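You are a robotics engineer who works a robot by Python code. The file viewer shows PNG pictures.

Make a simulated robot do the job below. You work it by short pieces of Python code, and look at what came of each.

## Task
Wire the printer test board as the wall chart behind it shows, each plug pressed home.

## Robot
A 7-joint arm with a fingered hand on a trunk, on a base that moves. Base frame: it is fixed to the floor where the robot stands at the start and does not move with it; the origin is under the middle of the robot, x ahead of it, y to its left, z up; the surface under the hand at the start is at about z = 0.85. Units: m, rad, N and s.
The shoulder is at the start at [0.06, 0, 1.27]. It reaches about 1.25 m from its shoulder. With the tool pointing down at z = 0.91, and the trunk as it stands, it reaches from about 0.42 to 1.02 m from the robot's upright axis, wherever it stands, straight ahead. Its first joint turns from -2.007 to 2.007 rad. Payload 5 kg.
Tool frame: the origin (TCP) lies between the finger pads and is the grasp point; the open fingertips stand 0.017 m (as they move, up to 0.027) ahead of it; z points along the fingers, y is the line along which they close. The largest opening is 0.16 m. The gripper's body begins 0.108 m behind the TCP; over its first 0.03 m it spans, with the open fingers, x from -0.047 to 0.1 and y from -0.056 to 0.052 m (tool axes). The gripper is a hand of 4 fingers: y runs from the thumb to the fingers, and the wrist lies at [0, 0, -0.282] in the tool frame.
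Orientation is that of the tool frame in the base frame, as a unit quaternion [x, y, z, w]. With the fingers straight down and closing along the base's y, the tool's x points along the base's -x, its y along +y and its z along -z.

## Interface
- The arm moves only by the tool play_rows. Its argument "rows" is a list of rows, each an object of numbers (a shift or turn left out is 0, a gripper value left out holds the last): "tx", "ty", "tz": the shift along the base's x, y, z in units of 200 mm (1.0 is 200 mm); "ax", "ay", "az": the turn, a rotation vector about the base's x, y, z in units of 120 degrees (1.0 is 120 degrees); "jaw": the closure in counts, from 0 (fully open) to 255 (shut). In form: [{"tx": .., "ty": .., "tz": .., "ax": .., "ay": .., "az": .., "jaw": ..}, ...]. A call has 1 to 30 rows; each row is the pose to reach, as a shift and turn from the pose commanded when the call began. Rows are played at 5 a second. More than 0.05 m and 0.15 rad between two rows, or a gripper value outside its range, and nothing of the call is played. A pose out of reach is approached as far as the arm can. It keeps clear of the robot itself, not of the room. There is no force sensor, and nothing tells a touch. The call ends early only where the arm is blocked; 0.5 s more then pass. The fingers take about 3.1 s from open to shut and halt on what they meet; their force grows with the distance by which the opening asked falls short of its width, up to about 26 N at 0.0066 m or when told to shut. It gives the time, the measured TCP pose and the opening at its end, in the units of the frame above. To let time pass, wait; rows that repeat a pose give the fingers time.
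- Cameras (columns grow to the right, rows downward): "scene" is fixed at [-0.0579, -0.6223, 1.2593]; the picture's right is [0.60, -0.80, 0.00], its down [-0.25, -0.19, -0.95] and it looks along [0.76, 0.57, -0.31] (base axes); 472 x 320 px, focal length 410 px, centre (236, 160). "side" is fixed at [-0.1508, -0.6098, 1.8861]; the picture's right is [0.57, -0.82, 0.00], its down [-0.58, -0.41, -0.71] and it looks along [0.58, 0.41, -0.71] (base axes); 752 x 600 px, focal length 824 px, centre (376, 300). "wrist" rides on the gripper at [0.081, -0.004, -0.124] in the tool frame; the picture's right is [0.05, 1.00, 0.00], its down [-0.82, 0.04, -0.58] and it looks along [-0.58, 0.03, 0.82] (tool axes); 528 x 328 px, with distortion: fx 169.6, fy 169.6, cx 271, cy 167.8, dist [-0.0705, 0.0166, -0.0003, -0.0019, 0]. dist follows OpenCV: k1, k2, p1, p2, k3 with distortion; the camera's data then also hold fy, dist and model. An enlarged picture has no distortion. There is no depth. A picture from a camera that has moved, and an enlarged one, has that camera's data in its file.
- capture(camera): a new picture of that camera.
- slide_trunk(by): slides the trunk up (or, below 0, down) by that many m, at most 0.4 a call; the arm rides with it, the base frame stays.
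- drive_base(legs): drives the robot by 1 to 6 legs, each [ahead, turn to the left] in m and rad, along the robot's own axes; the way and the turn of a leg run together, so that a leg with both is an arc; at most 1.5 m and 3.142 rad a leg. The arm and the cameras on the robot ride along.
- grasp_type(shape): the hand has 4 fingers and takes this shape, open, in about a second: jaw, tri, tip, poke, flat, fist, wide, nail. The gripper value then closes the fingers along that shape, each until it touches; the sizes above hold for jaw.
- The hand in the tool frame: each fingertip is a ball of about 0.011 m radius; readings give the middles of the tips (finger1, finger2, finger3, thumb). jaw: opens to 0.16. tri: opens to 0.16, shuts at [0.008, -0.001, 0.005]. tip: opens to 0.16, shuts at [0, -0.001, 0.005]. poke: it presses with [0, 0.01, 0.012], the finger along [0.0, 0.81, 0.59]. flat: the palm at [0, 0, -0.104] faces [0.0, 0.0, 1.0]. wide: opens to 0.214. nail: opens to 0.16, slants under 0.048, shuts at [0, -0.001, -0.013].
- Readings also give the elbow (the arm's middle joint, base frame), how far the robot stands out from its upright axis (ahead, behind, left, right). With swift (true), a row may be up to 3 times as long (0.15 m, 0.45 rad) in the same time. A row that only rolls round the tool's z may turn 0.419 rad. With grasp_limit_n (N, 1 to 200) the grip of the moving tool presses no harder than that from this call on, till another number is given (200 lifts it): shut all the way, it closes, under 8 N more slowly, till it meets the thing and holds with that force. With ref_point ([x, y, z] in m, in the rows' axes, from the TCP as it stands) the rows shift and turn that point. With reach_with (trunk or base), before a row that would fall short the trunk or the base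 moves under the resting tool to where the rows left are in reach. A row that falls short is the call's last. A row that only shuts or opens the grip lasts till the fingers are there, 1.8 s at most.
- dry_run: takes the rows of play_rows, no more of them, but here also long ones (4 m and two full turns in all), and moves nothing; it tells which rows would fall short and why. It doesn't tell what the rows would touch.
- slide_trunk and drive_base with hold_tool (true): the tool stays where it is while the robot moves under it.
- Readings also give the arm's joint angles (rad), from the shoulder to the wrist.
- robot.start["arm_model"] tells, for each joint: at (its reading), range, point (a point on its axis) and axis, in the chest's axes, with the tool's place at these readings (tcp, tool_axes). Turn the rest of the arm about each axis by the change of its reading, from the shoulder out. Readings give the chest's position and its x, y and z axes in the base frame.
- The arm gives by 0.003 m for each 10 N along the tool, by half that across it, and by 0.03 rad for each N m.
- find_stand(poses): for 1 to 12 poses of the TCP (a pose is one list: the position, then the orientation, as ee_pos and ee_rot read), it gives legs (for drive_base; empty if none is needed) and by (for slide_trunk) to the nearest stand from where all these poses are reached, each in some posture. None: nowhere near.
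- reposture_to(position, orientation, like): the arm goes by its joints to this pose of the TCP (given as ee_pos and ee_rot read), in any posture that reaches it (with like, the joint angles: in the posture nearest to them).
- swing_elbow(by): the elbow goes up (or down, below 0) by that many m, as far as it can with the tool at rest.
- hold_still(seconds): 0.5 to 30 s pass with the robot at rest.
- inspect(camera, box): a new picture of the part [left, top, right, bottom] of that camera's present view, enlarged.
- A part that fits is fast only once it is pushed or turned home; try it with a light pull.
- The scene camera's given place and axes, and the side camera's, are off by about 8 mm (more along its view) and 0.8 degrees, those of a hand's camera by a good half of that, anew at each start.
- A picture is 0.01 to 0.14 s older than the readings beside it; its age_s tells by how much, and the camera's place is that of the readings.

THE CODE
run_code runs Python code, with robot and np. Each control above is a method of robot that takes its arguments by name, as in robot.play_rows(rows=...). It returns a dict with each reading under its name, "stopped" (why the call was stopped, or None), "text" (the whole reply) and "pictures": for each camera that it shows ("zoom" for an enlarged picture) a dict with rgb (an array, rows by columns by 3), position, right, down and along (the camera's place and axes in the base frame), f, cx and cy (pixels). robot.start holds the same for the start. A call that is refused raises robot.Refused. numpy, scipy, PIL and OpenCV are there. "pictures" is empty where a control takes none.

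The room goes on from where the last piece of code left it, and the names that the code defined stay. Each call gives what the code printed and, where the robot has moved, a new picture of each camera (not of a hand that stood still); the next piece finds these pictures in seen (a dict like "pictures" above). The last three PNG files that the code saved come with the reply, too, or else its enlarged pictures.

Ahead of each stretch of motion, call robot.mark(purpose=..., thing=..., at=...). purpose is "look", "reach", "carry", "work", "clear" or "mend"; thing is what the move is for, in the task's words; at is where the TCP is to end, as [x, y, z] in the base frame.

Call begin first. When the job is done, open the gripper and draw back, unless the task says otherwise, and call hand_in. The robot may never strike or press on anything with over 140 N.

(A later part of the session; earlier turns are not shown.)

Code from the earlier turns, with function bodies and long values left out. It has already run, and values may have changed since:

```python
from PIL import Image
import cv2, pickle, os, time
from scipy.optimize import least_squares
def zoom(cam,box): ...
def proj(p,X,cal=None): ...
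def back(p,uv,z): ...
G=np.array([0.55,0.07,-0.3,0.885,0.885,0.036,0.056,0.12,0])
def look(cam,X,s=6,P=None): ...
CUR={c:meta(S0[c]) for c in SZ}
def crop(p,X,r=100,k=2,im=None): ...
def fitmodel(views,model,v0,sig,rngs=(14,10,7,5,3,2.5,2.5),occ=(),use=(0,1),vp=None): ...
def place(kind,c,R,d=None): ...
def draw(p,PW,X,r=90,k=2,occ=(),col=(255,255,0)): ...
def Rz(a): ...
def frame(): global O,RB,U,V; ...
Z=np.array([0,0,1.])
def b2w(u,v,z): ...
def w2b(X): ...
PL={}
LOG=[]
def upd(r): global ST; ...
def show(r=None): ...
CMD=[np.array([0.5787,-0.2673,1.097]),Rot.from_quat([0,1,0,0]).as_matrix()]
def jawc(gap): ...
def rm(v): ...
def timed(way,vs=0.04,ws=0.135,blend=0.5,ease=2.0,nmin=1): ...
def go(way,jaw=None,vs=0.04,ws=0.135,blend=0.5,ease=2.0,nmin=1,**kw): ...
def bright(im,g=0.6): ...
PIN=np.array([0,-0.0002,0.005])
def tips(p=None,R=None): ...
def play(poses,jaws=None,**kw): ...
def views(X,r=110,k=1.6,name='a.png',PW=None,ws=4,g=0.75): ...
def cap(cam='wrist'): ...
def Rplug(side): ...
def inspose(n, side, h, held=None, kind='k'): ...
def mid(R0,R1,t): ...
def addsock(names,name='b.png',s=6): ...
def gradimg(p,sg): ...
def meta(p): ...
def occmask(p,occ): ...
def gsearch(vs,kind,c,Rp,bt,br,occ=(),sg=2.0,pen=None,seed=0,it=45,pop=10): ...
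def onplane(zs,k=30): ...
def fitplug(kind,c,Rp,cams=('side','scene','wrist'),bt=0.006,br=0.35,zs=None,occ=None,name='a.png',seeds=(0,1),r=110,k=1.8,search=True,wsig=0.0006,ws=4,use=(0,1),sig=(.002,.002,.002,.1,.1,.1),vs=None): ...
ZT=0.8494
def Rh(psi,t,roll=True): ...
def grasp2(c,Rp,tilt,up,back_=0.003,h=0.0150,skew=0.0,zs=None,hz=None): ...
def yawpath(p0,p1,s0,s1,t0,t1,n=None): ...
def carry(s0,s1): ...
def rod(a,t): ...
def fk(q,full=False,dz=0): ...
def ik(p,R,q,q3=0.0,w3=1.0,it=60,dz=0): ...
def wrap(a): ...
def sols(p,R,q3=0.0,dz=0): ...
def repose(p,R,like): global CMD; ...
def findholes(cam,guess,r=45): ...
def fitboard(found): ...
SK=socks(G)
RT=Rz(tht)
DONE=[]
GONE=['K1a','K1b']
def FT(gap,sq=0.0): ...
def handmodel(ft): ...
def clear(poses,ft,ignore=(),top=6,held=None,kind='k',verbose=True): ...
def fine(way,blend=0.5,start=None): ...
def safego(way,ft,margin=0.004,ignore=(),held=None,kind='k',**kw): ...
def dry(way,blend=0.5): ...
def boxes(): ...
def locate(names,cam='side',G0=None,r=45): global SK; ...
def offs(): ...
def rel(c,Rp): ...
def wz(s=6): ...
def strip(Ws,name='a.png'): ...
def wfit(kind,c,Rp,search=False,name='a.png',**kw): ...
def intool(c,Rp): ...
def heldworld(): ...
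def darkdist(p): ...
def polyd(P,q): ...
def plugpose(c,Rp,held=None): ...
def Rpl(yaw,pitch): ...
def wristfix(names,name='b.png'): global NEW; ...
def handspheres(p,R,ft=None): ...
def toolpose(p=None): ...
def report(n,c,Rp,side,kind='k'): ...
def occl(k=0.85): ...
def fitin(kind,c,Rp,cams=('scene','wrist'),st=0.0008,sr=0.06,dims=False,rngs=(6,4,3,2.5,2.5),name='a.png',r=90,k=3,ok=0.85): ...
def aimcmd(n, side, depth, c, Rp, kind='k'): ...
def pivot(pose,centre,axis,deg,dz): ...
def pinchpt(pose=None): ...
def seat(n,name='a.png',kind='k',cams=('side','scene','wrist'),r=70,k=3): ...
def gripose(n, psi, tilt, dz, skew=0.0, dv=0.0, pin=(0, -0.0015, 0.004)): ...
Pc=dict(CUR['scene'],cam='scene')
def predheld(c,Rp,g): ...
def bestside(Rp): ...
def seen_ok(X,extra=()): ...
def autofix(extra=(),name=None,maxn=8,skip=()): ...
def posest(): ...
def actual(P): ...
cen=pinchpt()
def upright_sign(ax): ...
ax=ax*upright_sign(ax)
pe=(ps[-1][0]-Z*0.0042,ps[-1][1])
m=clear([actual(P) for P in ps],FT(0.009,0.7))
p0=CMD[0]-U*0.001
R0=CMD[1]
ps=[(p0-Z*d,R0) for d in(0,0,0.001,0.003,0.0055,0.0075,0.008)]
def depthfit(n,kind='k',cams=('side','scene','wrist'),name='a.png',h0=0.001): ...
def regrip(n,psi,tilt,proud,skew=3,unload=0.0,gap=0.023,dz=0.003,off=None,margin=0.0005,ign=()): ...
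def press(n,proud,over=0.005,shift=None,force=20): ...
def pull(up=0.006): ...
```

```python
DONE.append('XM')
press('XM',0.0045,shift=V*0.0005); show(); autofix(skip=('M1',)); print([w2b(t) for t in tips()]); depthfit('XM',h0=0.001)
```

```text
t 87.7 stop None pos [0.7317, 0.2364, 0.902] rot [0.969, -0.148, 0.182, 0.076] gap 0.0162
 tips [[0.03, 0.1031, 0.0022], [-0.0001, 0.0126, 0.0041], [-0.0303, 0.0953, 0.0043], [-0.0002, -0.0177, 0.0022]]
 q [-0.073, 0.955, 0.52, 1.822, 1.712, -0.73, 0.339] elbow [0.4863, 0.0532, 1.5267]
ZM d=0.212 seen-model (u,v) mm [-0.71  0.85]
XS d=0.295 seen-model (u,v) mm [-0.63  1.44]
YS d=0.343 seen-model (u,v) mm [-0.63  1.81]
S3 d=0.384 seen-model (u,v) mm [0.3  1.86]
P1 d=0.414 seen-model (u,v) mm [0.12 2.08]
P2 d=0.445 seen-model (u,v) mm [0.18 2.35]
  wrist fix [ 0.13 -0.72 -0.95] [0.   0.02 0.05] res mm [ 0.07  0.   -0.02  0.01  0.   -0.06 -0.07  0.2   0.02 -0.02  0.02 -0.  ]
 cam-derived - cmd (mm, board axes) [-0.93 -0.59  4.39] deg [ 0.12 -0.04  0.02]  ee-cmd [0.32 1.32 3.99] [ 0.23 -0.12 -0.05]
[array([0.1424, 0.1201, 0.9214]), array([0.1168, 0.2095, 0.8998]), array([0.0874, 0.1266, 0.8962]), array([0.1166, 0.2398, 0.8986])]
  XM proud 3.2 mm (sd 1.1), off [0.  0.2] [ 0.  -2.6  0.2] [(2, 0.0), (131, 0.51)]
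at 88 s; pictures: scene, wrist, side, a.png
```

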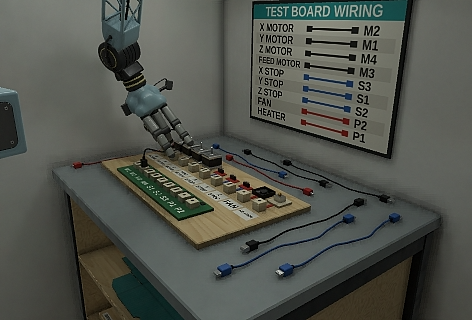

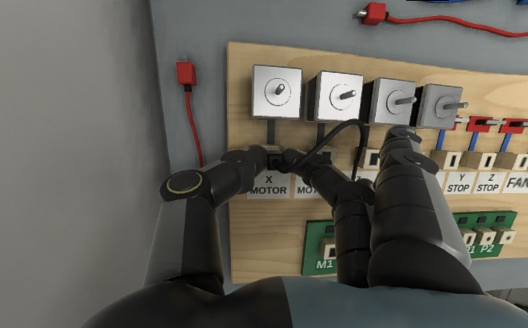

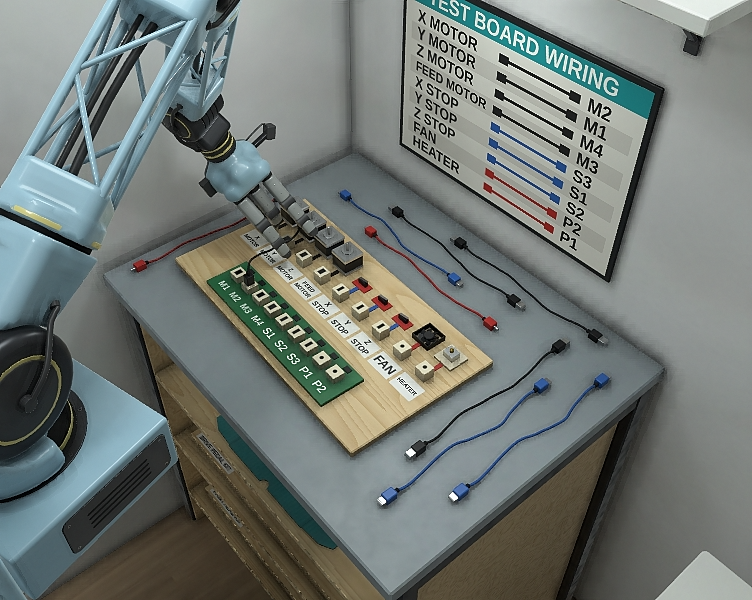

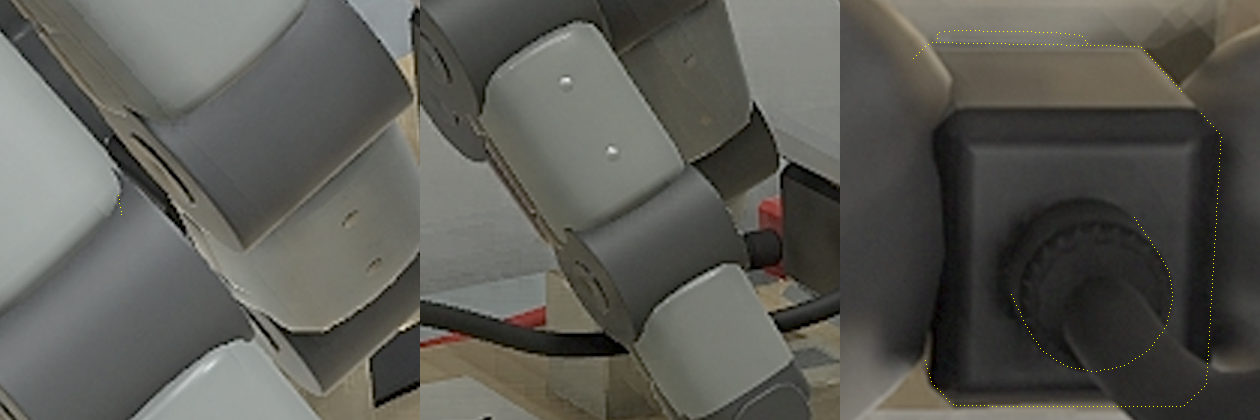

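```python
pull(0.007); show(); autofix(skip=('M1',)); depthfit('XM',h0=0.001,name='b.png')
p0,R0=CMD
way=[(p0-U*0.035+Z*0.025+V*0.005,R0),(p0-U*0.06+Z*0.075,Rh(0,15)),(p0-U*0.06+Z*0.17-V*0.06,Rh(-10,5))]
m=clear(fine(way),FT(0.028),ignore=[('thumb','plugXM'),('finger','plugXM')]); r=dry(way); assert m>0.002 and 'every' in r['text']
robot.mark(purpose='clear',thing='plug in X MOTOR',at=way[-1][0].tolist())
play([(p0,R0)],jawc(0.028),grasp_limit_n=5); go(way,vs=0.025,ease=2); show(); seat('XM',cams=('side','scene'))
Image.fromarray(zoom('side',[170,150,370,330])['rgb']).save('c.png')
```

```text
t 89.0 stop None pos [0.7302, 0.2364, 0.9053] rot [0.97, -0.146, 0.179, 0.076] gap 0.0125
 tips [[0.0294, 0.1096, -0.0031], [0.0005, 0.0149, 0.006], [-0.0297, 0.1051, -0.0008], [0.0006, -0.0186, 0.0044]]
 q [-0.072, 0.951, 0.524, 1.824, 1.719, -0.731, 0.332] elbow [0.4832, 0.0539, 1.5302]
ZM d=0.214 seen-model (u,v) mm [-0.82 -2.76]
XS d=0.297 seen-model (u,v) mm [-0.47  2.75]
YS d=0.345 seen-model (u,v) mm [-0.79  3.38]
S3 d=0.386 seen-model (u,v) mm [3.02 3.01]
P1 d=0.416 seen-model (u,v) mm [0.1 3.6]
P2 d=0.447 seen-model (u,v) mm [0.16 4.05]
  wrist fix [ 0.37 -0.42 -0.61] [0.14 0.18 0.05] res mm [-0.41 -0.05 -0.02  0.25  0.02 -0.01 -0.35  0.41  0.06  0.02 -0.04 -0.03]
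 cam-derived - cmd (mm, board axes) [-1.51  0.21 -1.07] deg [0.03 0.06 0.11]  ee-cmd [-1.11  0.87  0.29] [0.14 0.24 0.17]
  XM proud 0.8 mm (sd 1.1), off [-0.2  0.2] [-0.9 -1.6  1.4] [(132, 0.52)]
  clearance mm: thumb/sockXM 10.0@0, finger/sockXM 13.7@0, fingernail/sockXM 15.9@0, finger/sockYM 17.9@0, fingernail/sockYM 18.1@0, thumbnail/sockXM 18.8@0 of 35
  dry 6 rows: every row is in reach
t 93.2 stop None pos [0.6554, 0.1964, 1.0738] rot [0.97, -0.237, 0.038, 0.033] gap 0.0282
 tips [[0.0301, 0.1244, -0.0142], [-0.0003, 0.024, 0.0069], [-0.0302, 0.1247, -0.0153], [0.0003, -0.0265, 0.0035]]
 q [0.288, 0.714, 0.866, 1.911, 2.306, -0.899, -0.059] elbow [0.4019, -0.0699, 1.6278]
at 93 s; pictures: scene, wrist, side, b.png, a.png, c.png
```

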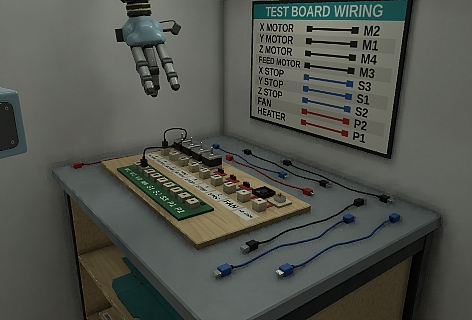

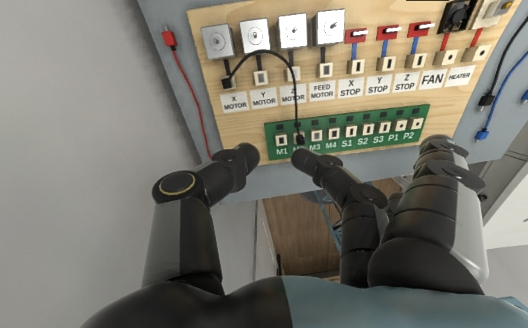

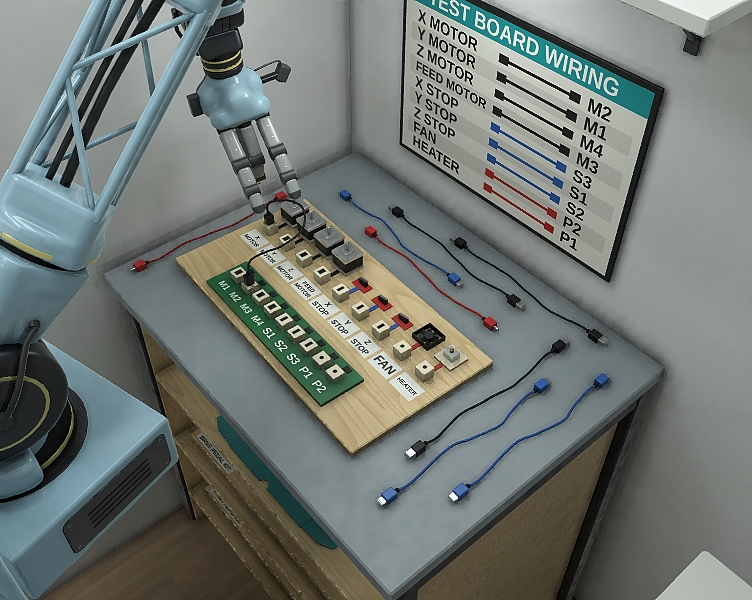

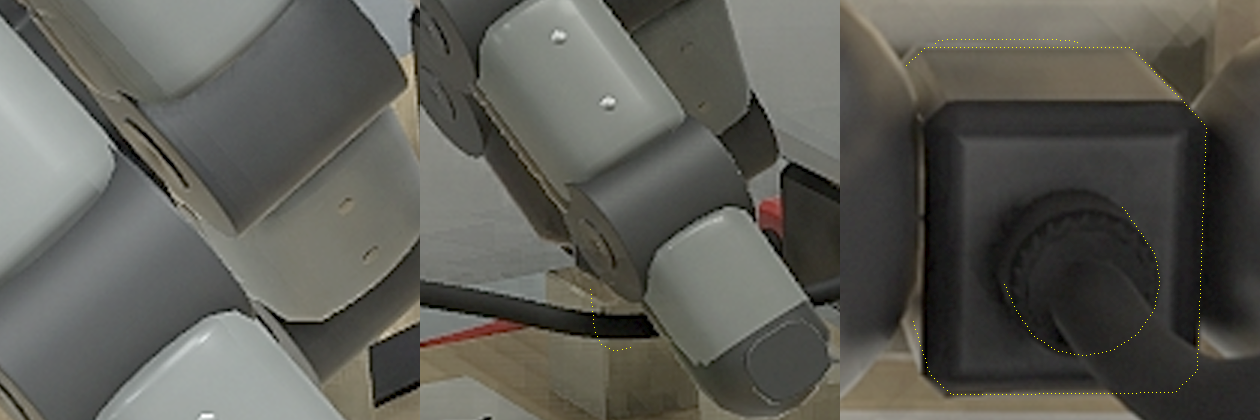

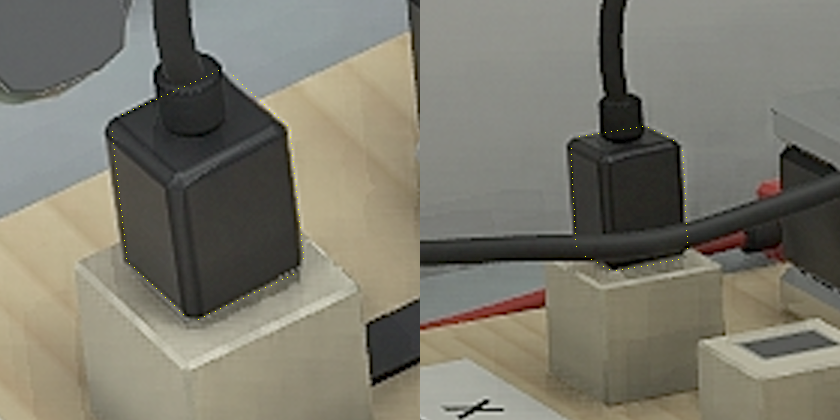

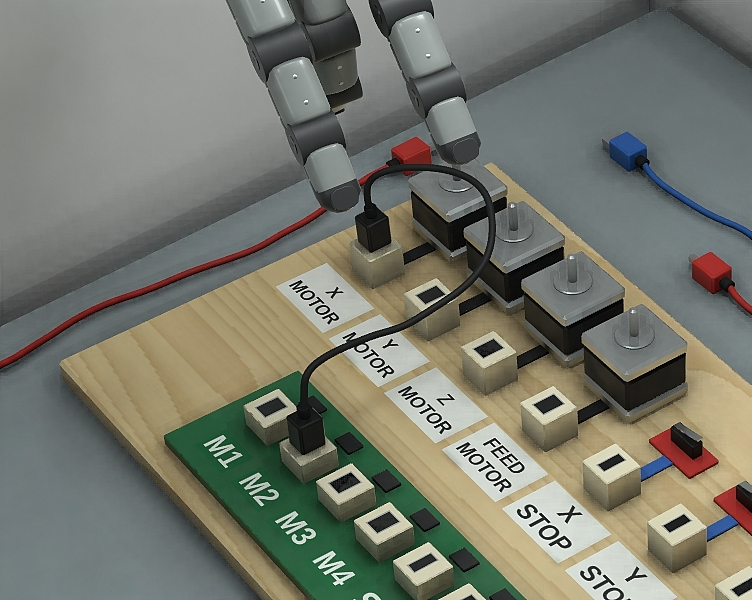

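```python
CABLES={}
def trace(name,a,b,views,n=7,L=0.287,init=None):
    # a,b: (point,direction) of both boots; views: (picture, polyline)
    from scipy.interpolate import BSpline
    k=3; nc=n+4; t=np.r_[[0]*k,np.linspace(0,1,nc-k+1),[1]*k]; s=np.linspace(0,1,60); Bm=BSpline.design_matrix(s,t,k).toarray()
    def curve(w): return Bm@np.vstack([a[0],a[0]+a[1]*0.012,w.reshape(-1,3),b[0]+b[1]*0.012,b[0]])
    def dens(P,m=60):
        P=np.array(P,float); c=np.r_[0,np.cumsum(np.linalg.norm(np.diff(P,axis=0),axis=1))]; q=np.linspace(0,c[-1],m); return np.c_[[np.interp(q,c,P[:,i]) for i in range(P.shape[1])]].T
    def f(w,arc):
        C=curve(w); seg=np.linalg.norm(np.diff(C,axis=0),axis=1); r=[[(seg.sum()-L)/0.003],np.diff(seg)/0.0004,(np.diff(C,2,axis=0)/0.001).ravel()]
        for p,P in views:
            uv=proj(p,C); sc=np.linalg.norm(C.mean(0)-p['position'])/p['f']/0.002
            if arc: r.append(((dens(uv,30)-dens(P,30))*sc*0.5).ravel())
            else: r.append([polyd(uv,q)*sc for q in dens(P,30)])
        return np.concatenate(r)
    tt=np.linspace(0,1,n+2)[1:-1,None]; w=(a[0]+(b[0]-a[0])*tt+Z*0.06*np.sin(np.pi*tt)).ravel()
    for arc in(True,False): s_=least_squares(f,w,args=(arc,),x_scale=0.01,max_nfev=30); w=s_.x
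    C=curve(w); CABLES[name]=C; print(name,'cost %.0f'%(2*s_.cost)); print(np.array([w2b(x) for x in C[::6]]).round(3).T); return C
def boot(n): return (SK[n]+Z*0.026,Z)
zs=zoom('side',[170,150,370,330]); Pw=dict(CUR['wrist'],cam='wrist')
trace('K1',boot('XM'),boot('M2'),[(zs,[(371,205),(369,185),(385,170),(420,166),(460,174),(485,200),(493,235),(484,268),(455,296),(415,321),(370,335),(330,350),(310,370),(304,405)]),(Pw,[(227,82),(232,69),(245,57),(262,50),(280,52),(291,65),(297,85),(299,110),(300,136)]),(Pc,[(165,140),(165,133),(171,129),(180,128),(186,132),(184,138),(176,143),(165,147),(150,148),(144,152),(144,158)])])
def soft(poses,ft,held=None):
    names,C,Rr=handmodel(ft); out=[]
    for cn,K in CABLES.items():
        best={}
        for i,(p,R) in enumerate(poses):
            d=(np.linalg.norm((C@R.T+p)[:,None]-K[None],axis=-1).min(1)-Rr-0.002)
            j=d.argmin()
            if d[j]<best.get('d',(9,))[0]: best['d']=(d[j],names[j],i)
        if best['d'][0]<0.01: out.append('%s %s %.0f@%d'%(cn,best['d'][1],best['d'][0]*1e3,best['d'][2]))
    print('  cables:',out)
for n in('K2a','K2b','K3a','K3b','K4a','K4b','B1a','B1b','B2a','B2b','B3a','B3b','R1a','R1b','R2a','R2b'):
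    v=PL[n]; print(n,w2b(v[:3])[:2],'yaw %.0f'%(np.degrees(v[3]-G[2])%360),end=' | ')
    for up in(True,False):
        best=None
        for tilt in(40,35,30,25,20,15,10):
            for sk in(0,-6,6,-12,12):
                a=Rz(v[3])[:,0]; yaw=np.degrees(v[3]-G[2])+sk; R=Rh(yaw,tilt) if up else Rh(yaw+180,-tilt); p=np.r_[v[:2],ZT+0.016]-a*0.002-R@PIN
                GONE.append(n); m=clear([(p,R),(p+Z*0.04,R),(p+Z*0.08,R)],FT(0.026),ignore=[('thumb','table'),('finger','table')],verbose=False); GONE.pop()
                if m>0.002 and best is None: best=(tilt,sk,round(m*1e3,1))
            if best: break
        print('up' if up else 'down',best,end='  ')
    print()
```

```text
K1 cost 56
[[0.117 0.121 0.135 0.149 0.148 0.131 0.104 0.071 0.039 0.011]
 [0.224 0.218 0.202 0.177 0.148 0.126 0.117 0.115 0.116 0.113]
 [0.912 0.936 0.947 0.948 0.945 0.941 0.931 0.926 0.93  0.928]]
K2a [ 0.0231 -0.3201] yaw 183 | up (20, 0, np.float64(2.7))  down (40, -6, np.float64(2.8))  
K2b [ 0.3385 -0.3083] yaw 3 | up (40, 0, np.float64(4.7))  down (40, -12, np.float64(4.7))  
K3a [0.3504 0.1294] yaw 90 | up None  down None  
K3b [ 0.356 -0.186] yaw 268 | up (20, 12, np.float64(2.7))  down None  
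K4a [ 0.385  -0.0149] yaw 91 | up None  down None  
K4b [ 0.4046 -0.3298] yaw 273 | up None  down None  
B1a [-0.061  -0.3563] yaw 181 | up (20, 0, np.float64(2.7))  down (40, 0, np.float64(7.6))  
B1b [ 0.2543 -0.3492] yaw 1 | up (40, 0, np.float64(11.5))  down (25, -12, np.float64(3.3))  
B2a [ 0.0231 -0.4135] yaw 182 | up (40, 0, np.float64(4.7))  down (40, 0, np.float64(42.6))  
B2b [ 0.3382 -0.4009] yaw 3 | up (40, 0, np.float64(43.4))  down (40, 0, np.float64(4.7))  
B3a [0.3011 0.2344] yaw 91 | up None  down None  
B3b [ 0.31   -0.0809] yaw 271 | up (20, 0, np.float64(2.7))  down None  
R1a [0.2719 0.1147] yaw 92 | up (35, 6, np.float64(2.9))  down None  
R1b [ 0.2848 -0.2004] yaw 271 | up None  down (40, 0, np.float64(4.7))  
R2a [-0.1194  0.297 ] yaw 182 | up None  down None  
R2b [0.197  0.3179] yaw 2 | up None  down None
at 93 s; pictures: 598_zoom.png
```

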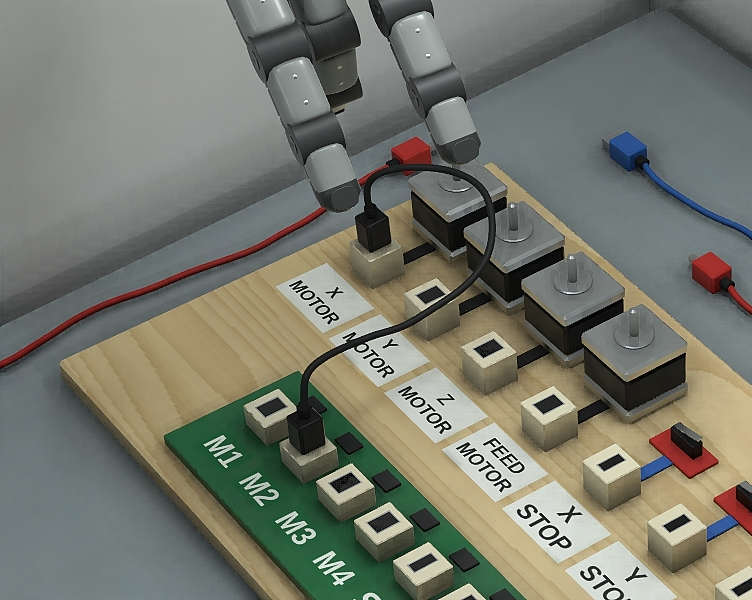

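```python
def getlying(n,cams=('side','scene')):
    v=PL[n]; return fitplug(n[0].lower(),v[:3].copy(),Rz(v[3]),cams=cams,search=False,occ=occl(),name=None,sig=(.002,.002,.0003,.01,.01,.1))
def pick(c,Rp,tilt,up,via,kind,thing,back_=0.003,h=0.0150,skew=0,zs=None,hz=None,margin=0.002,ign=(),force=5,vs=0.035,gap=0.028,name=None,drop=0.06):
    pg,Rg=grasp2(c,Rp,tilt,up,back_,h=h,skew=skew,zs=zs,hz=hz); H=predheld(c,Rp,(pg,Rg))
    way=list(via(pg,Rg))+[(pg+Z*drop,Rg),(pg+Z*0.012,Rg)]
    ig=[('thumb','table'),('finger','table')]+list(ign)
    m=clear(fine(way+[(pg,Rg)]),FT(gap),ignore=ig); soft(fine(way),FT(gap)); r=dry(way+[(pg,Rg)]); assert m>margin and 'every' in r['text'],'not moved'
    robot.mark(purpose='reach',thing=thing,at=pg.tolist())
    ps=timed([tuple(CMD)]+way,vs,0.125,ease=2.5)+[(pg+Z*0.005,Rg),(pg+Z*0.001,Rg),(pg,Rg)]
    r=play(ps,jawc(gap)); assert not r['stopped']; print('  at grasp',(posest()@RB*1e3).round(1))
    play([(pg,Rg)],255,grasp_limit_n=force); show(); return pg,Rg
c2,R2_=getlying('K2b'); GONE+=['K2b']
pg,Rg=pick(c2,R2_,39,True,lambda pg,Rg:[(b2w(0.2,-0.15,1.07),mid(CMD[1],Rg,0.7))],'k','black lead, plug for M1')
ch,Rhd=fitplug('k',c2,R2_,bt=0.003,br=0.12,seeds=(0,),occ=occl()); rel(ch,Rhd); HELD=intool(ch,Rhd)
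```

```text
uvz [ 0.3385 -0.3084  0.8562] yaw(board),pitch,roll [2.4 0.1 0. ] low 0.8495 wcam [0. 0. 0.] sd [0.21 0.08 0.17] [0.5 0.5 0.4] [(107, 0.79), (71, 0.96)] 1s
ball centres above plug axis 8.2 mm, yaw 2
  clearance mm: idle/table 4.4@107, idleDIP/table 16.7@107, idle/lyingB2b 18.5@107, idleDIP/lyingB2b 22.4@107 of 108
  cables: []
  dry 17 rows: every row is in reach
  at grasp [0.3 0.5 1.6]
t 100.0 stop None pos [0.7805, -0.336, 0.87] rot [0.932, -0.131, 0.33, 0.065] gap 0.0132
 tips [[0.0295, 0.1136, -0.006], [-0.0005, 0.0144, 0.0058], [-0.0296, 0.1138, -0.0068], [-0.0003, -0.0194, 0.0035]]
 q [0.953, 1.112, 0.62, 1.862, 0.545, -0.473, 0.442] elbow [0.3507, -0.3621, 1.4577]
scores [np.float64(0.411)]
uvz [ 0.3378 -0.307   0.8559] yaw(board),pitch,roll [ 1.5  7.3 -4.1] low 0.8476 wcam [-0.4  0.1 -0. ] sd [0.42 0.28 0.34] [1.6 0.7 0.4] [(30, 0.47), (24, 0.54), (114, 0.72)] 12s
  finger, thumb in plug frame [ -4.7 -16.5   6.5] [-5.5 17.2  9.6]
at 100 s; pictures: scene, wrist, side, a.png
```

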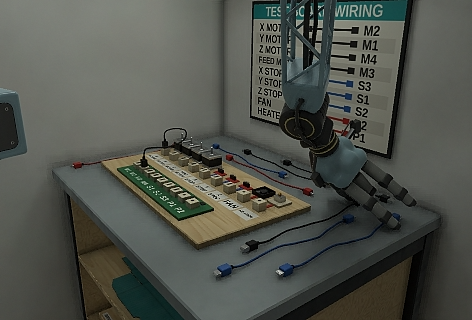

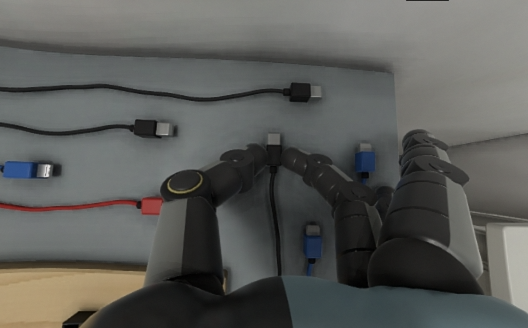

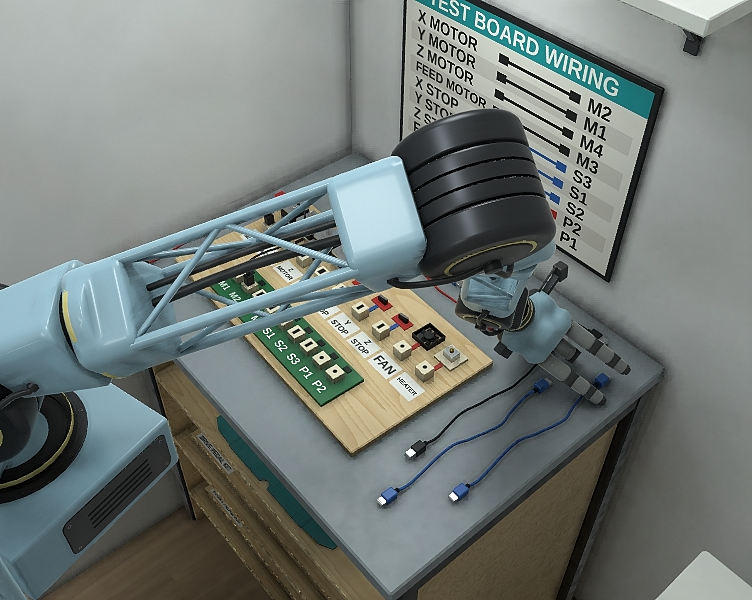

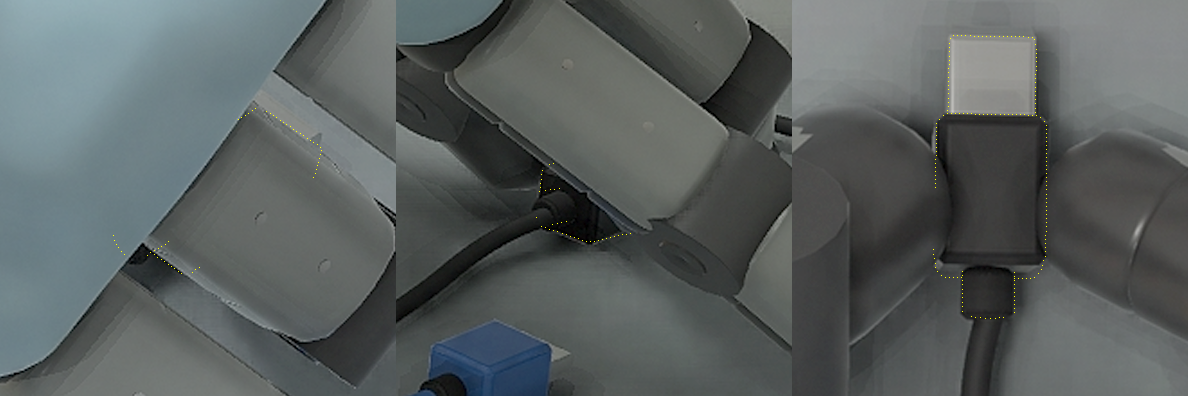

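```python
ch,Rhd=fitplug('k',c2,R2_,cams=('wrist',),search=False,occ=occl(),sig=(.002,.002,.0002,.01,.01,.08),wsig=1e-5,name=None); rel(ch,Rhd); HELD=intool(ch,Rhd); GONE+=['K2a']
def PP(u,v,z,yaw,pitch): return plugpose(b2w(u,v,z),Rpl(yaw,pitch))
way=[(CMD[0]+Z*0.03,CMD[1]),PP(0.30,-0.305,0.97,2,3),PP(0.12,-0.30,1.14,-5,22),PP(-0.03,-0.15,1.18,-20,45),PP(-0.07,0.15,1.16,-35,50),PP(-0.072,0.163,1.085,-35,55),PP(-0.01,0.148,0.98,-68,84),inspose('M1',-V,0.04),inspose('M1',-V,0.0122+0.007)]
def carry(way,thing,kind='k',ign=(),margin=0.002,vs=0.025,ws=0.1,sq=0.7,start=0.008):
    st=(CMD[0]+Z*start,CMD[1]); F=fine(way,start=st)
    m=clear(F,FT(0.010,sq),held=HELD,kind=kind,ignore=ign); soft(F,FT(0.010,sq)); r=dry(way); assert m>margin and 'every' in r['text'],'not moved'
    robot.mark(purpose='carry',thing=thing,at=way[-1][0].tolist()); r=go(way,vs=vs,ws=ws,ease=2.5); show()
def measure(n,side,kind='k',cams=('side','scene','wrist'),skip=(),search=True,st=0.0008,sr=0.06):
    global HELD,ch,Rhd
    autofix(skip=tuple(skip)+(n,)); ch,Rhd=heldworld()
    if search: ch,Rhd=fitplug(kind,ch,Rhd,cams=cams,bt=0.002,br=0.12,seeds=(0,),occ=occl(),wsig=1e-4,name=None,sig=(.0006,.0006,.0006,.05,.05,.05))
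    ch,Rhd=fitin(kind,ch,Rhd,cams=cams,k=2.3 if len(cams)>2 else 3,st=st,sr=sr); report(n,ch,Rhd,side,kind); rel(ch,Rhd); HELD=intool(ch,Rhd)
carry(way,'black lead plug to M1'); measure('M1',-V)
```

```text
uvz [ 0.3382 -0.3071  0.8562] yaw(board),pitch,roll [ 2.1  0.  -0.6] low 0.8494 wcam [ 0. -0. -0.] sd [0.09 0.12 0.2 ] [0.5 0.5 0.5] [(112, 0.53)] 1s
  finger, thumb in plug frame [ -4.2 -16.    7.8] [-4.6 17.9  8.8]
  clearance mm: idle/lyingB2b 2.2@0, HELD/sockM1 7.0@193, idle/table 8.1@0, thumb/plugM2 9.7@193, finger/plugM2 12.8@193, thumbnail/table 13.2@0 of 194
  cables: ['K1 thumbmid -11@193']
  dry 32 rows: every row is in reach
t 112.3 stop None pos [0.5915, 0.1844, 0.9227] rot [-0.54, 0.724, 0.268, 0.336] gap 0.0001
 tips [[0.0305, 0.1001, 0.0022], [-0.0004, 0.0074, 0.0075], [-0.0301, 0.1003, 0.0017], [0.0, -0.0123, 0.0039]]
 q [-0.286, 0.925, -0.38, 2.215, 1.81, 1.169, 1.742] elbow [0.4696, 0.1064, 1.5393]
M4 d=0.074 seen-model (u,v) mm [-1.18  0.88]
M3 d=0.103 seen-model (u,v) mm [-1.15  0.83]
ZM d=0.174 seen-model (u,v) mm [-2.19  0.13]
YM d=0.219 seen-model (u,v) mm [-2.15 -0.29]
  wrist fix [0. 0. 0.] [0. 0. 0.] res mm [-0.33 -0.32 -0.32 -0.26 -0.4  -0.16 -0.38  0.01]
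 cam-derived - cmd (mm, board axes) [-1.61  1.27 -0.04] deg [ 0.02 -0.05  0.09]  ee-cmd [-0.16  1.41  0.86] [-0.09 -0.13 -0.09]
scores [np.float64(0.154)]
uvz [-0.0036  0.1459  0.916 ] yaw(board),pitch,roll [  89.    85.4 -175.5] low 0.8936 wcam [0. 0. 0.] sd [0.3  0.47 0.15] [1.9 1.4 1. ] [(2, 0.0), (31, 0.13), (75, 0.52)] 15s
  fit shift [-0.04 -0.32  0.35] [-1.1  0.   1.2] sd [0.19 0.17 0.59] [1.5 0.9 0.5] [(1, 0.0), (33, 0.15), (150, 0.37)] []
  tip - slot (u,v,z) mm [-3.49  3.58  8.27] turn about u,v,z [ 4.5 -1.1 -4.4] thetap 43.4
  finger, thumb in plug frame [-2.3 -6.1  7.2] [-3.5 13.9  8.1]
at 121 s; pictures: scene, wrist, side, a.png
```

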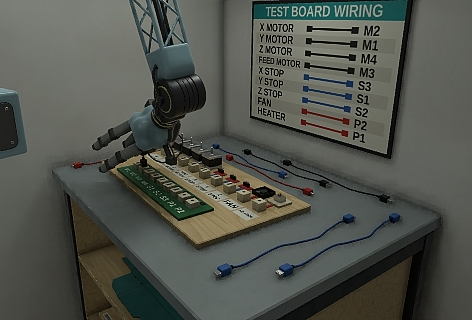

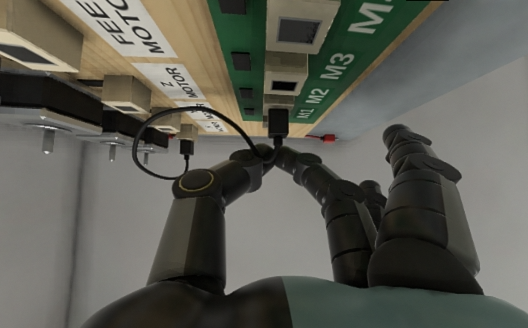

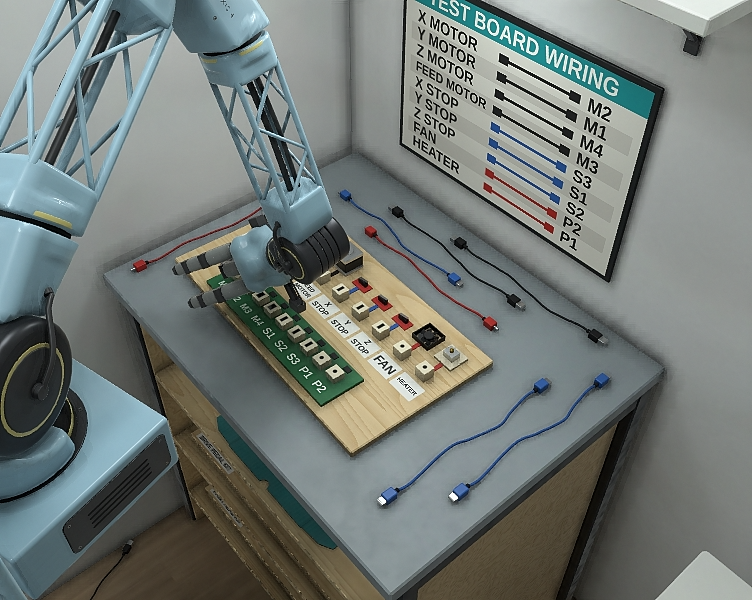

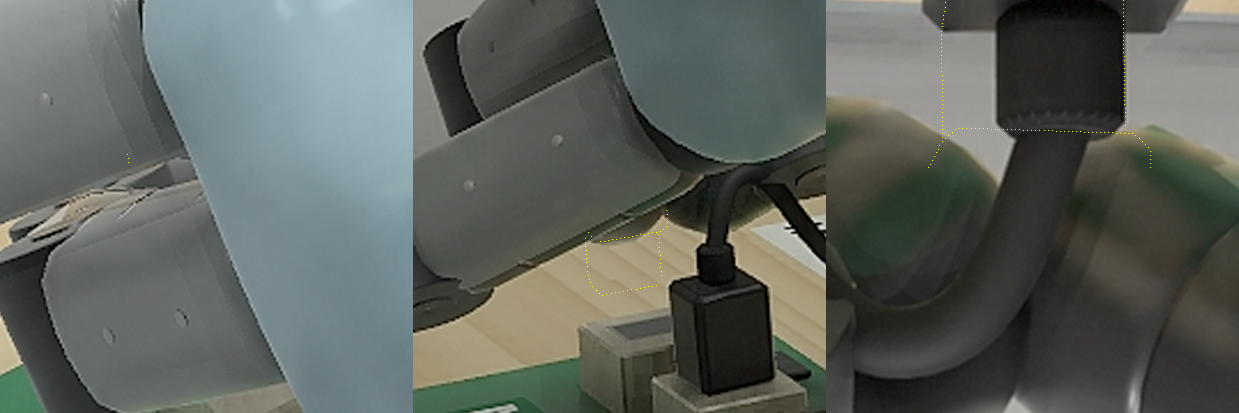

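```python
for l in LOG[-4:]: print(l['clock'],l['finger_gap'],w2b(l['ee_pos']),l['fingertips'][1],l['fingertips'][3],l['joint angles'])
zf=zoom('side',[30,480,230,600]); Image.fromarray(bright(zf['rgb'],0.55)).save('a.png')
Ps=dict(CUR['side'],cam='side')
for p in((128,546),(110,570),(92,598),(197,518)): X=back(Ps,p,0.005); print(p,X,X@RT)
Image.fromarray(cv2.resize(bright(cap('scene')['rgb'],0.6),None,fx=2,fy=2)).save('b.png'); print(ST['text'])
```

```text
98.3 0.0286 [ 0.3329 -0.3075  0.8698] [-0.0003, 0.024, 0.0069] [0.0003, -0.0265, 0.0035] [0.953, 1.112, 0.62, 1.861, 0.546, -0.475, 0.442]
100.0 0.0132 [ 0.3337 -0.3077  0.87  ] [-0.0005, 0.0144, 0.0058] [-0.0003, -0.0194, 0.0035] [0.953, 1.112, 0.62, 1.862, 0.545, -0.473, 0.442]
106.2 0.0131 [-0.0297 -0.0976  1.187 ] [-0.0005, 0.0144, 0.0058] [0.0003, -0.0194, 0.0025] [-0.822, 0.218, -0.991, 2.218, 0.251, 0.925, 1.936]
112.3 0.0001 [-0.0015  0.1329  0.9227] [-0.0004, 0.0074, 0.0075] [0.0, -0.0123, 0.0039] [-0.286, 0.925, -0.38, 2.215, 1.81, 1.169, 1.742]
(128, 546) [0.3464 0.4677 0.005 ] [0.2178 0.5397 0.005 ]
(110, 570) [0.2773 0.4565 0.005 ] [0.1538 0.5116 0.005 ]
(92, 598) [0.2045 0.4383 0.005 ] [0.0878 0.4756 0.005 ]
(197, 518) [0.5004 0.3813 0.005 ] [0.3885 0.4948 0.005 ]
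clock: 112.3
ee_pos: [0.5915, 0.1844, 0.9227]
ee_rot: [-0.54, 0.724, 0.268, 0.336]
finger_gap: 0.0001
shape: tip
fingertips: [[0.0305, 0.1001, 0.0022], [-0.0004, 0.0074, 0.0075], [-0.0301, 0.1003, 0.0017], [0.0, -0.0123, 0.0039]]
joint angles: [-0.286, 0.925, -0.38, 2.215, 1.81, 1.169, 1.742]
elbow: [0.4696, 0.1064, 1.5393]
joints allow a turn about the tool's z of: [1.222, -5.061]
trunk travel left (down, up): [-0.625, 0.365]
robot x, y, heading: [0.0005, -0.0035, 0.001]
stands out: [0.653, 0.31, 0.35, 0.35]
chest position: [0.0006, 0.0003, 1.2711]
chest axes: [[1.0, 0.0, 0.0], [0.0, 1.0, -0.0003], [0.0, 0.0003, 1.0]]
at 124 s; pictures: a.png, b.png
```

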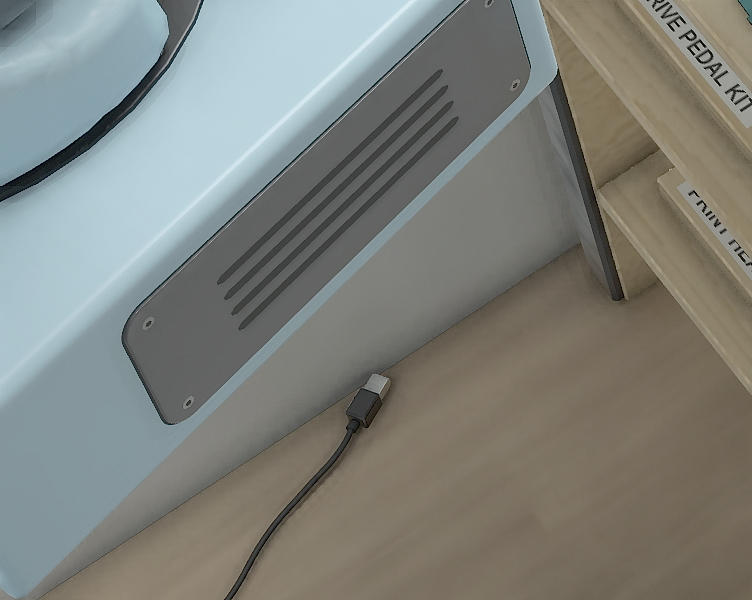

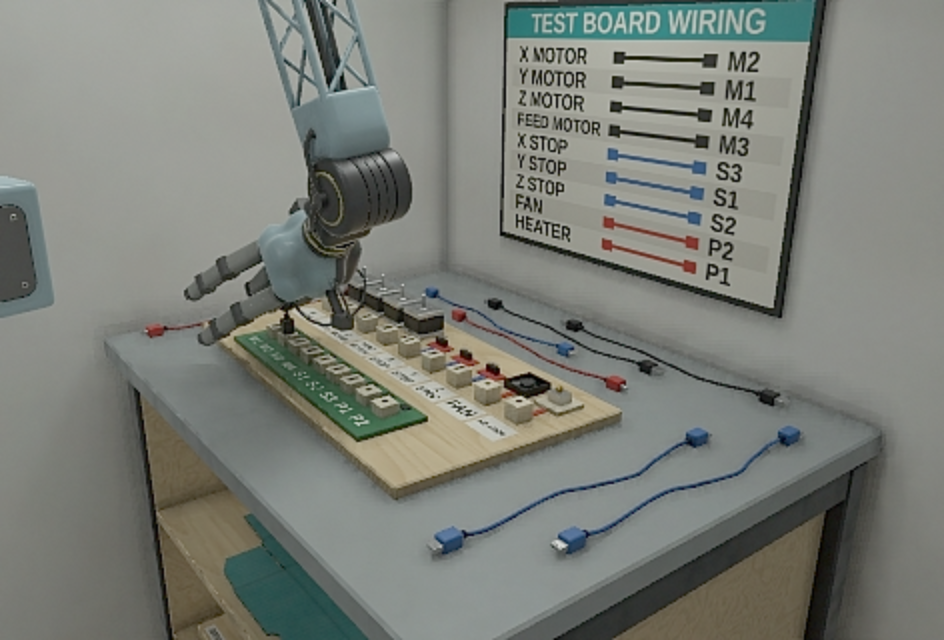

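```python
p0,R0=CMD
way=[(p0+Z*0.04-V*0.03,R0),(b2w(-0.08,0.10,1.03),Rh(-90,-25)),(b2w(-0.2,0.15,1.03),Rh(-90,0))]
robot.mark(purpose='look',thing='dropped black lead',at=way[-1][0].tolist())
safego(way,FT(0.02),jaw=jawc(0.028),vs=0.03); show()
w=cap(); Image.fromarray(cv2.resize(bright(w['rgb'],0.6),None,fx=2,fy=2,interpolation=cv2.INTER_CUBIC)).save('a.png')
zf=look('wrist',np.array([0.2,0.43,0.0]),3); Image.fromarray(cv2.resize(bright(zf['rgb'],0.55),None,fx=2,fy=2,interpolation=cv2.INTER_CUBIC)).save('b.png')
```

```text
  clearance mm: thumb/plugM2 11.0@0, finger/plugM2 13.9@0, thumbDIP/plugM2 18.8@0, fingernail/plugM2 21.8@3, thumbnail/plugM2 23.1@3, thumbmid/plugM2 23.5@0 of 46
  dry 8 rows: every row is in reach
t 128.7 stop None pos [0.4072, 0.26, 1.0304] rot [-0.591, 0.806, 0.021, -0.013] gap 0.028
 tips [[0.0306, 0.1244, -0.0146], [0.0009, 0.0254, 0.006], [-0.0301, 0.1194, -0.0102], [0.0004, -0.0267, 0.0031]]
 q [-1.623, 0.805, -1.227, 2.367, 1.136, 0.894, 3.009] elbow [0.0809, 0.373, 1.6058]
at 129 s; pictures: scene, wrist, side, a.png, b.png
```

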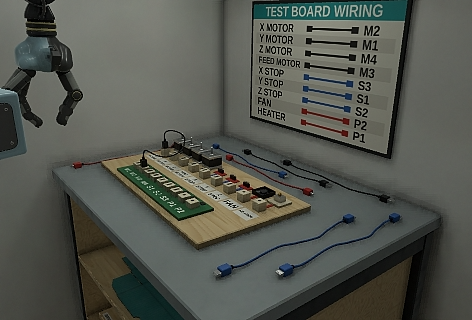

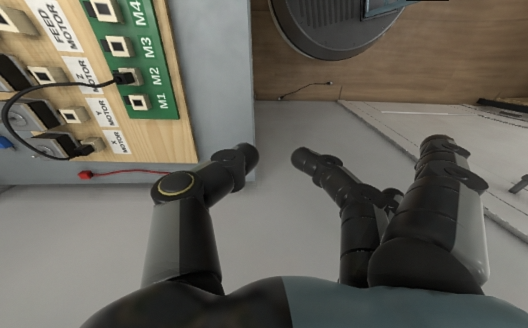

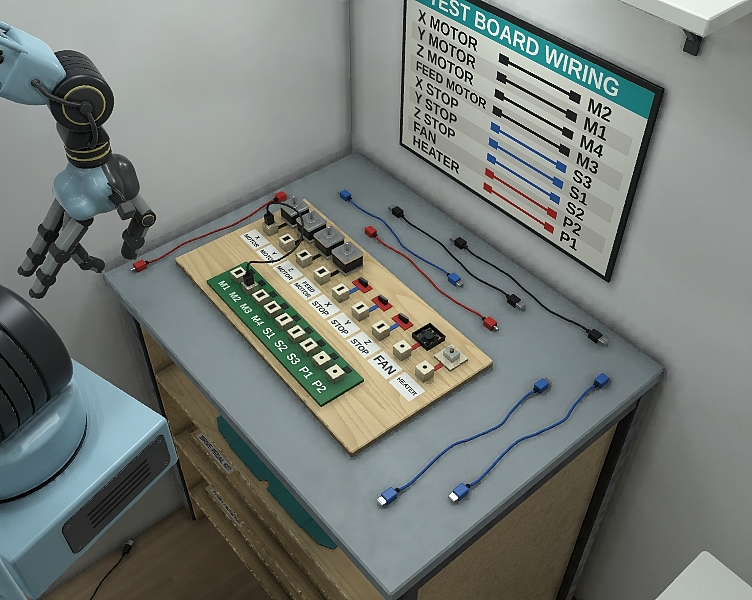

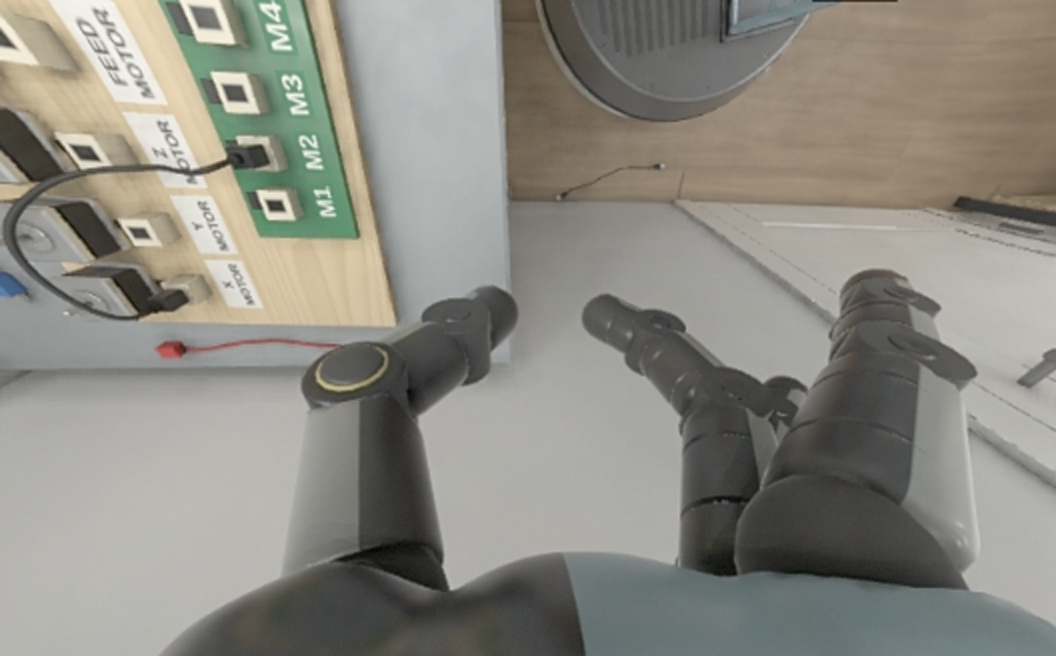

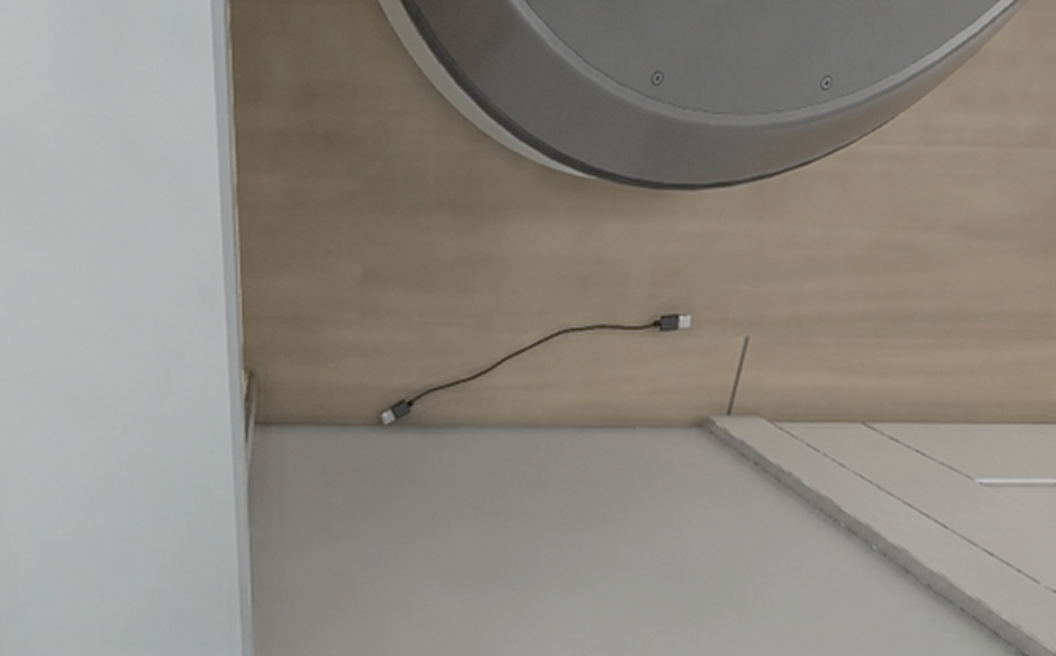

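```python
Xf=back(zf,(669/2,323/2),0.007); Xg=back(zf,(400/2,409/2),0.007); print('near plug',Xf,Xf@RT,'far plug',Xg@RT,'wall',back(zf,(500/2,426/2),0)@RT,'door frame',back(zf,(707/2,418/2),0)@RT,back(zf,(758/2,417/2),0)@RT)
robot.mark(purpose='mend',thing='dropped black lead',at=[float(Xf[0]),float(Xf[1]),0.02])
upd(robot.grasp_type(shape='nail')); show()
way=[(b2w(-0.13,0.05,1.05),Rh(0,0))]
safego(way,FT(0.16),jaw=jawc(0.022),vs=0.03,nmin=14); show()
tp=tips(); c=(tp[1]+tp[3])/2
T=[bright(crop(look(cm,c,5),c,150,1.6)['rgb'],0.6) for cm in('side','scene','wrist')]; Image.fromarray(np.hstack(T)).save('a.png')
```

```text
near plug [0.0279 0.4482 0.007 ] [-0.0857  0.4409  0.007 ] far plug [0.2124 0.5318 0.007 ] wall [0.0916 0.5524 0.    ] door frame [-0.1564  0.5436  0.    ] [-0.2183  0.5425  0.    ]
t 129.6 stop None pos [0.4071, 0.2602, 1.0302] rot [-0.591, 0.806, 0.021, -0.014] gap 0.1599
 tips [[0.0306, 0.1244, -0.0146], [-0.0001, 0.0884, 0.0072], [-0.0298, 0.1245, -0.0145], [0.0007, -0.0884, 0.0055]]
 q [-1.623, 0.805, -1.227, 2.367, 1.134, 0.892, 3.011] elbow [0.0809, 0.373, 1.6058]
  clearance mm:  of 53
  dry 12 rows: every row is in reach
t 132.9 stop None pos [0.4449, 0.1447, 1.05] rot [0.989, -0.148, -0.004, 0.021] gap 0.0224
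 tips [[0.0292, 0.1234, -0.0144], [0.0003, 0.0208, -0.012], [-0.0307, 0.125, -0.0147], [0.0007, -0.0251, -0.0142]]
 q [-1.272, 0.517, -1.021, 2.417, 0.756, 0.604, 1.511] elbow [0.1779, 0.2404, 1.6937]
at 133 s; pictures: scene, wrist, side, a.png
```

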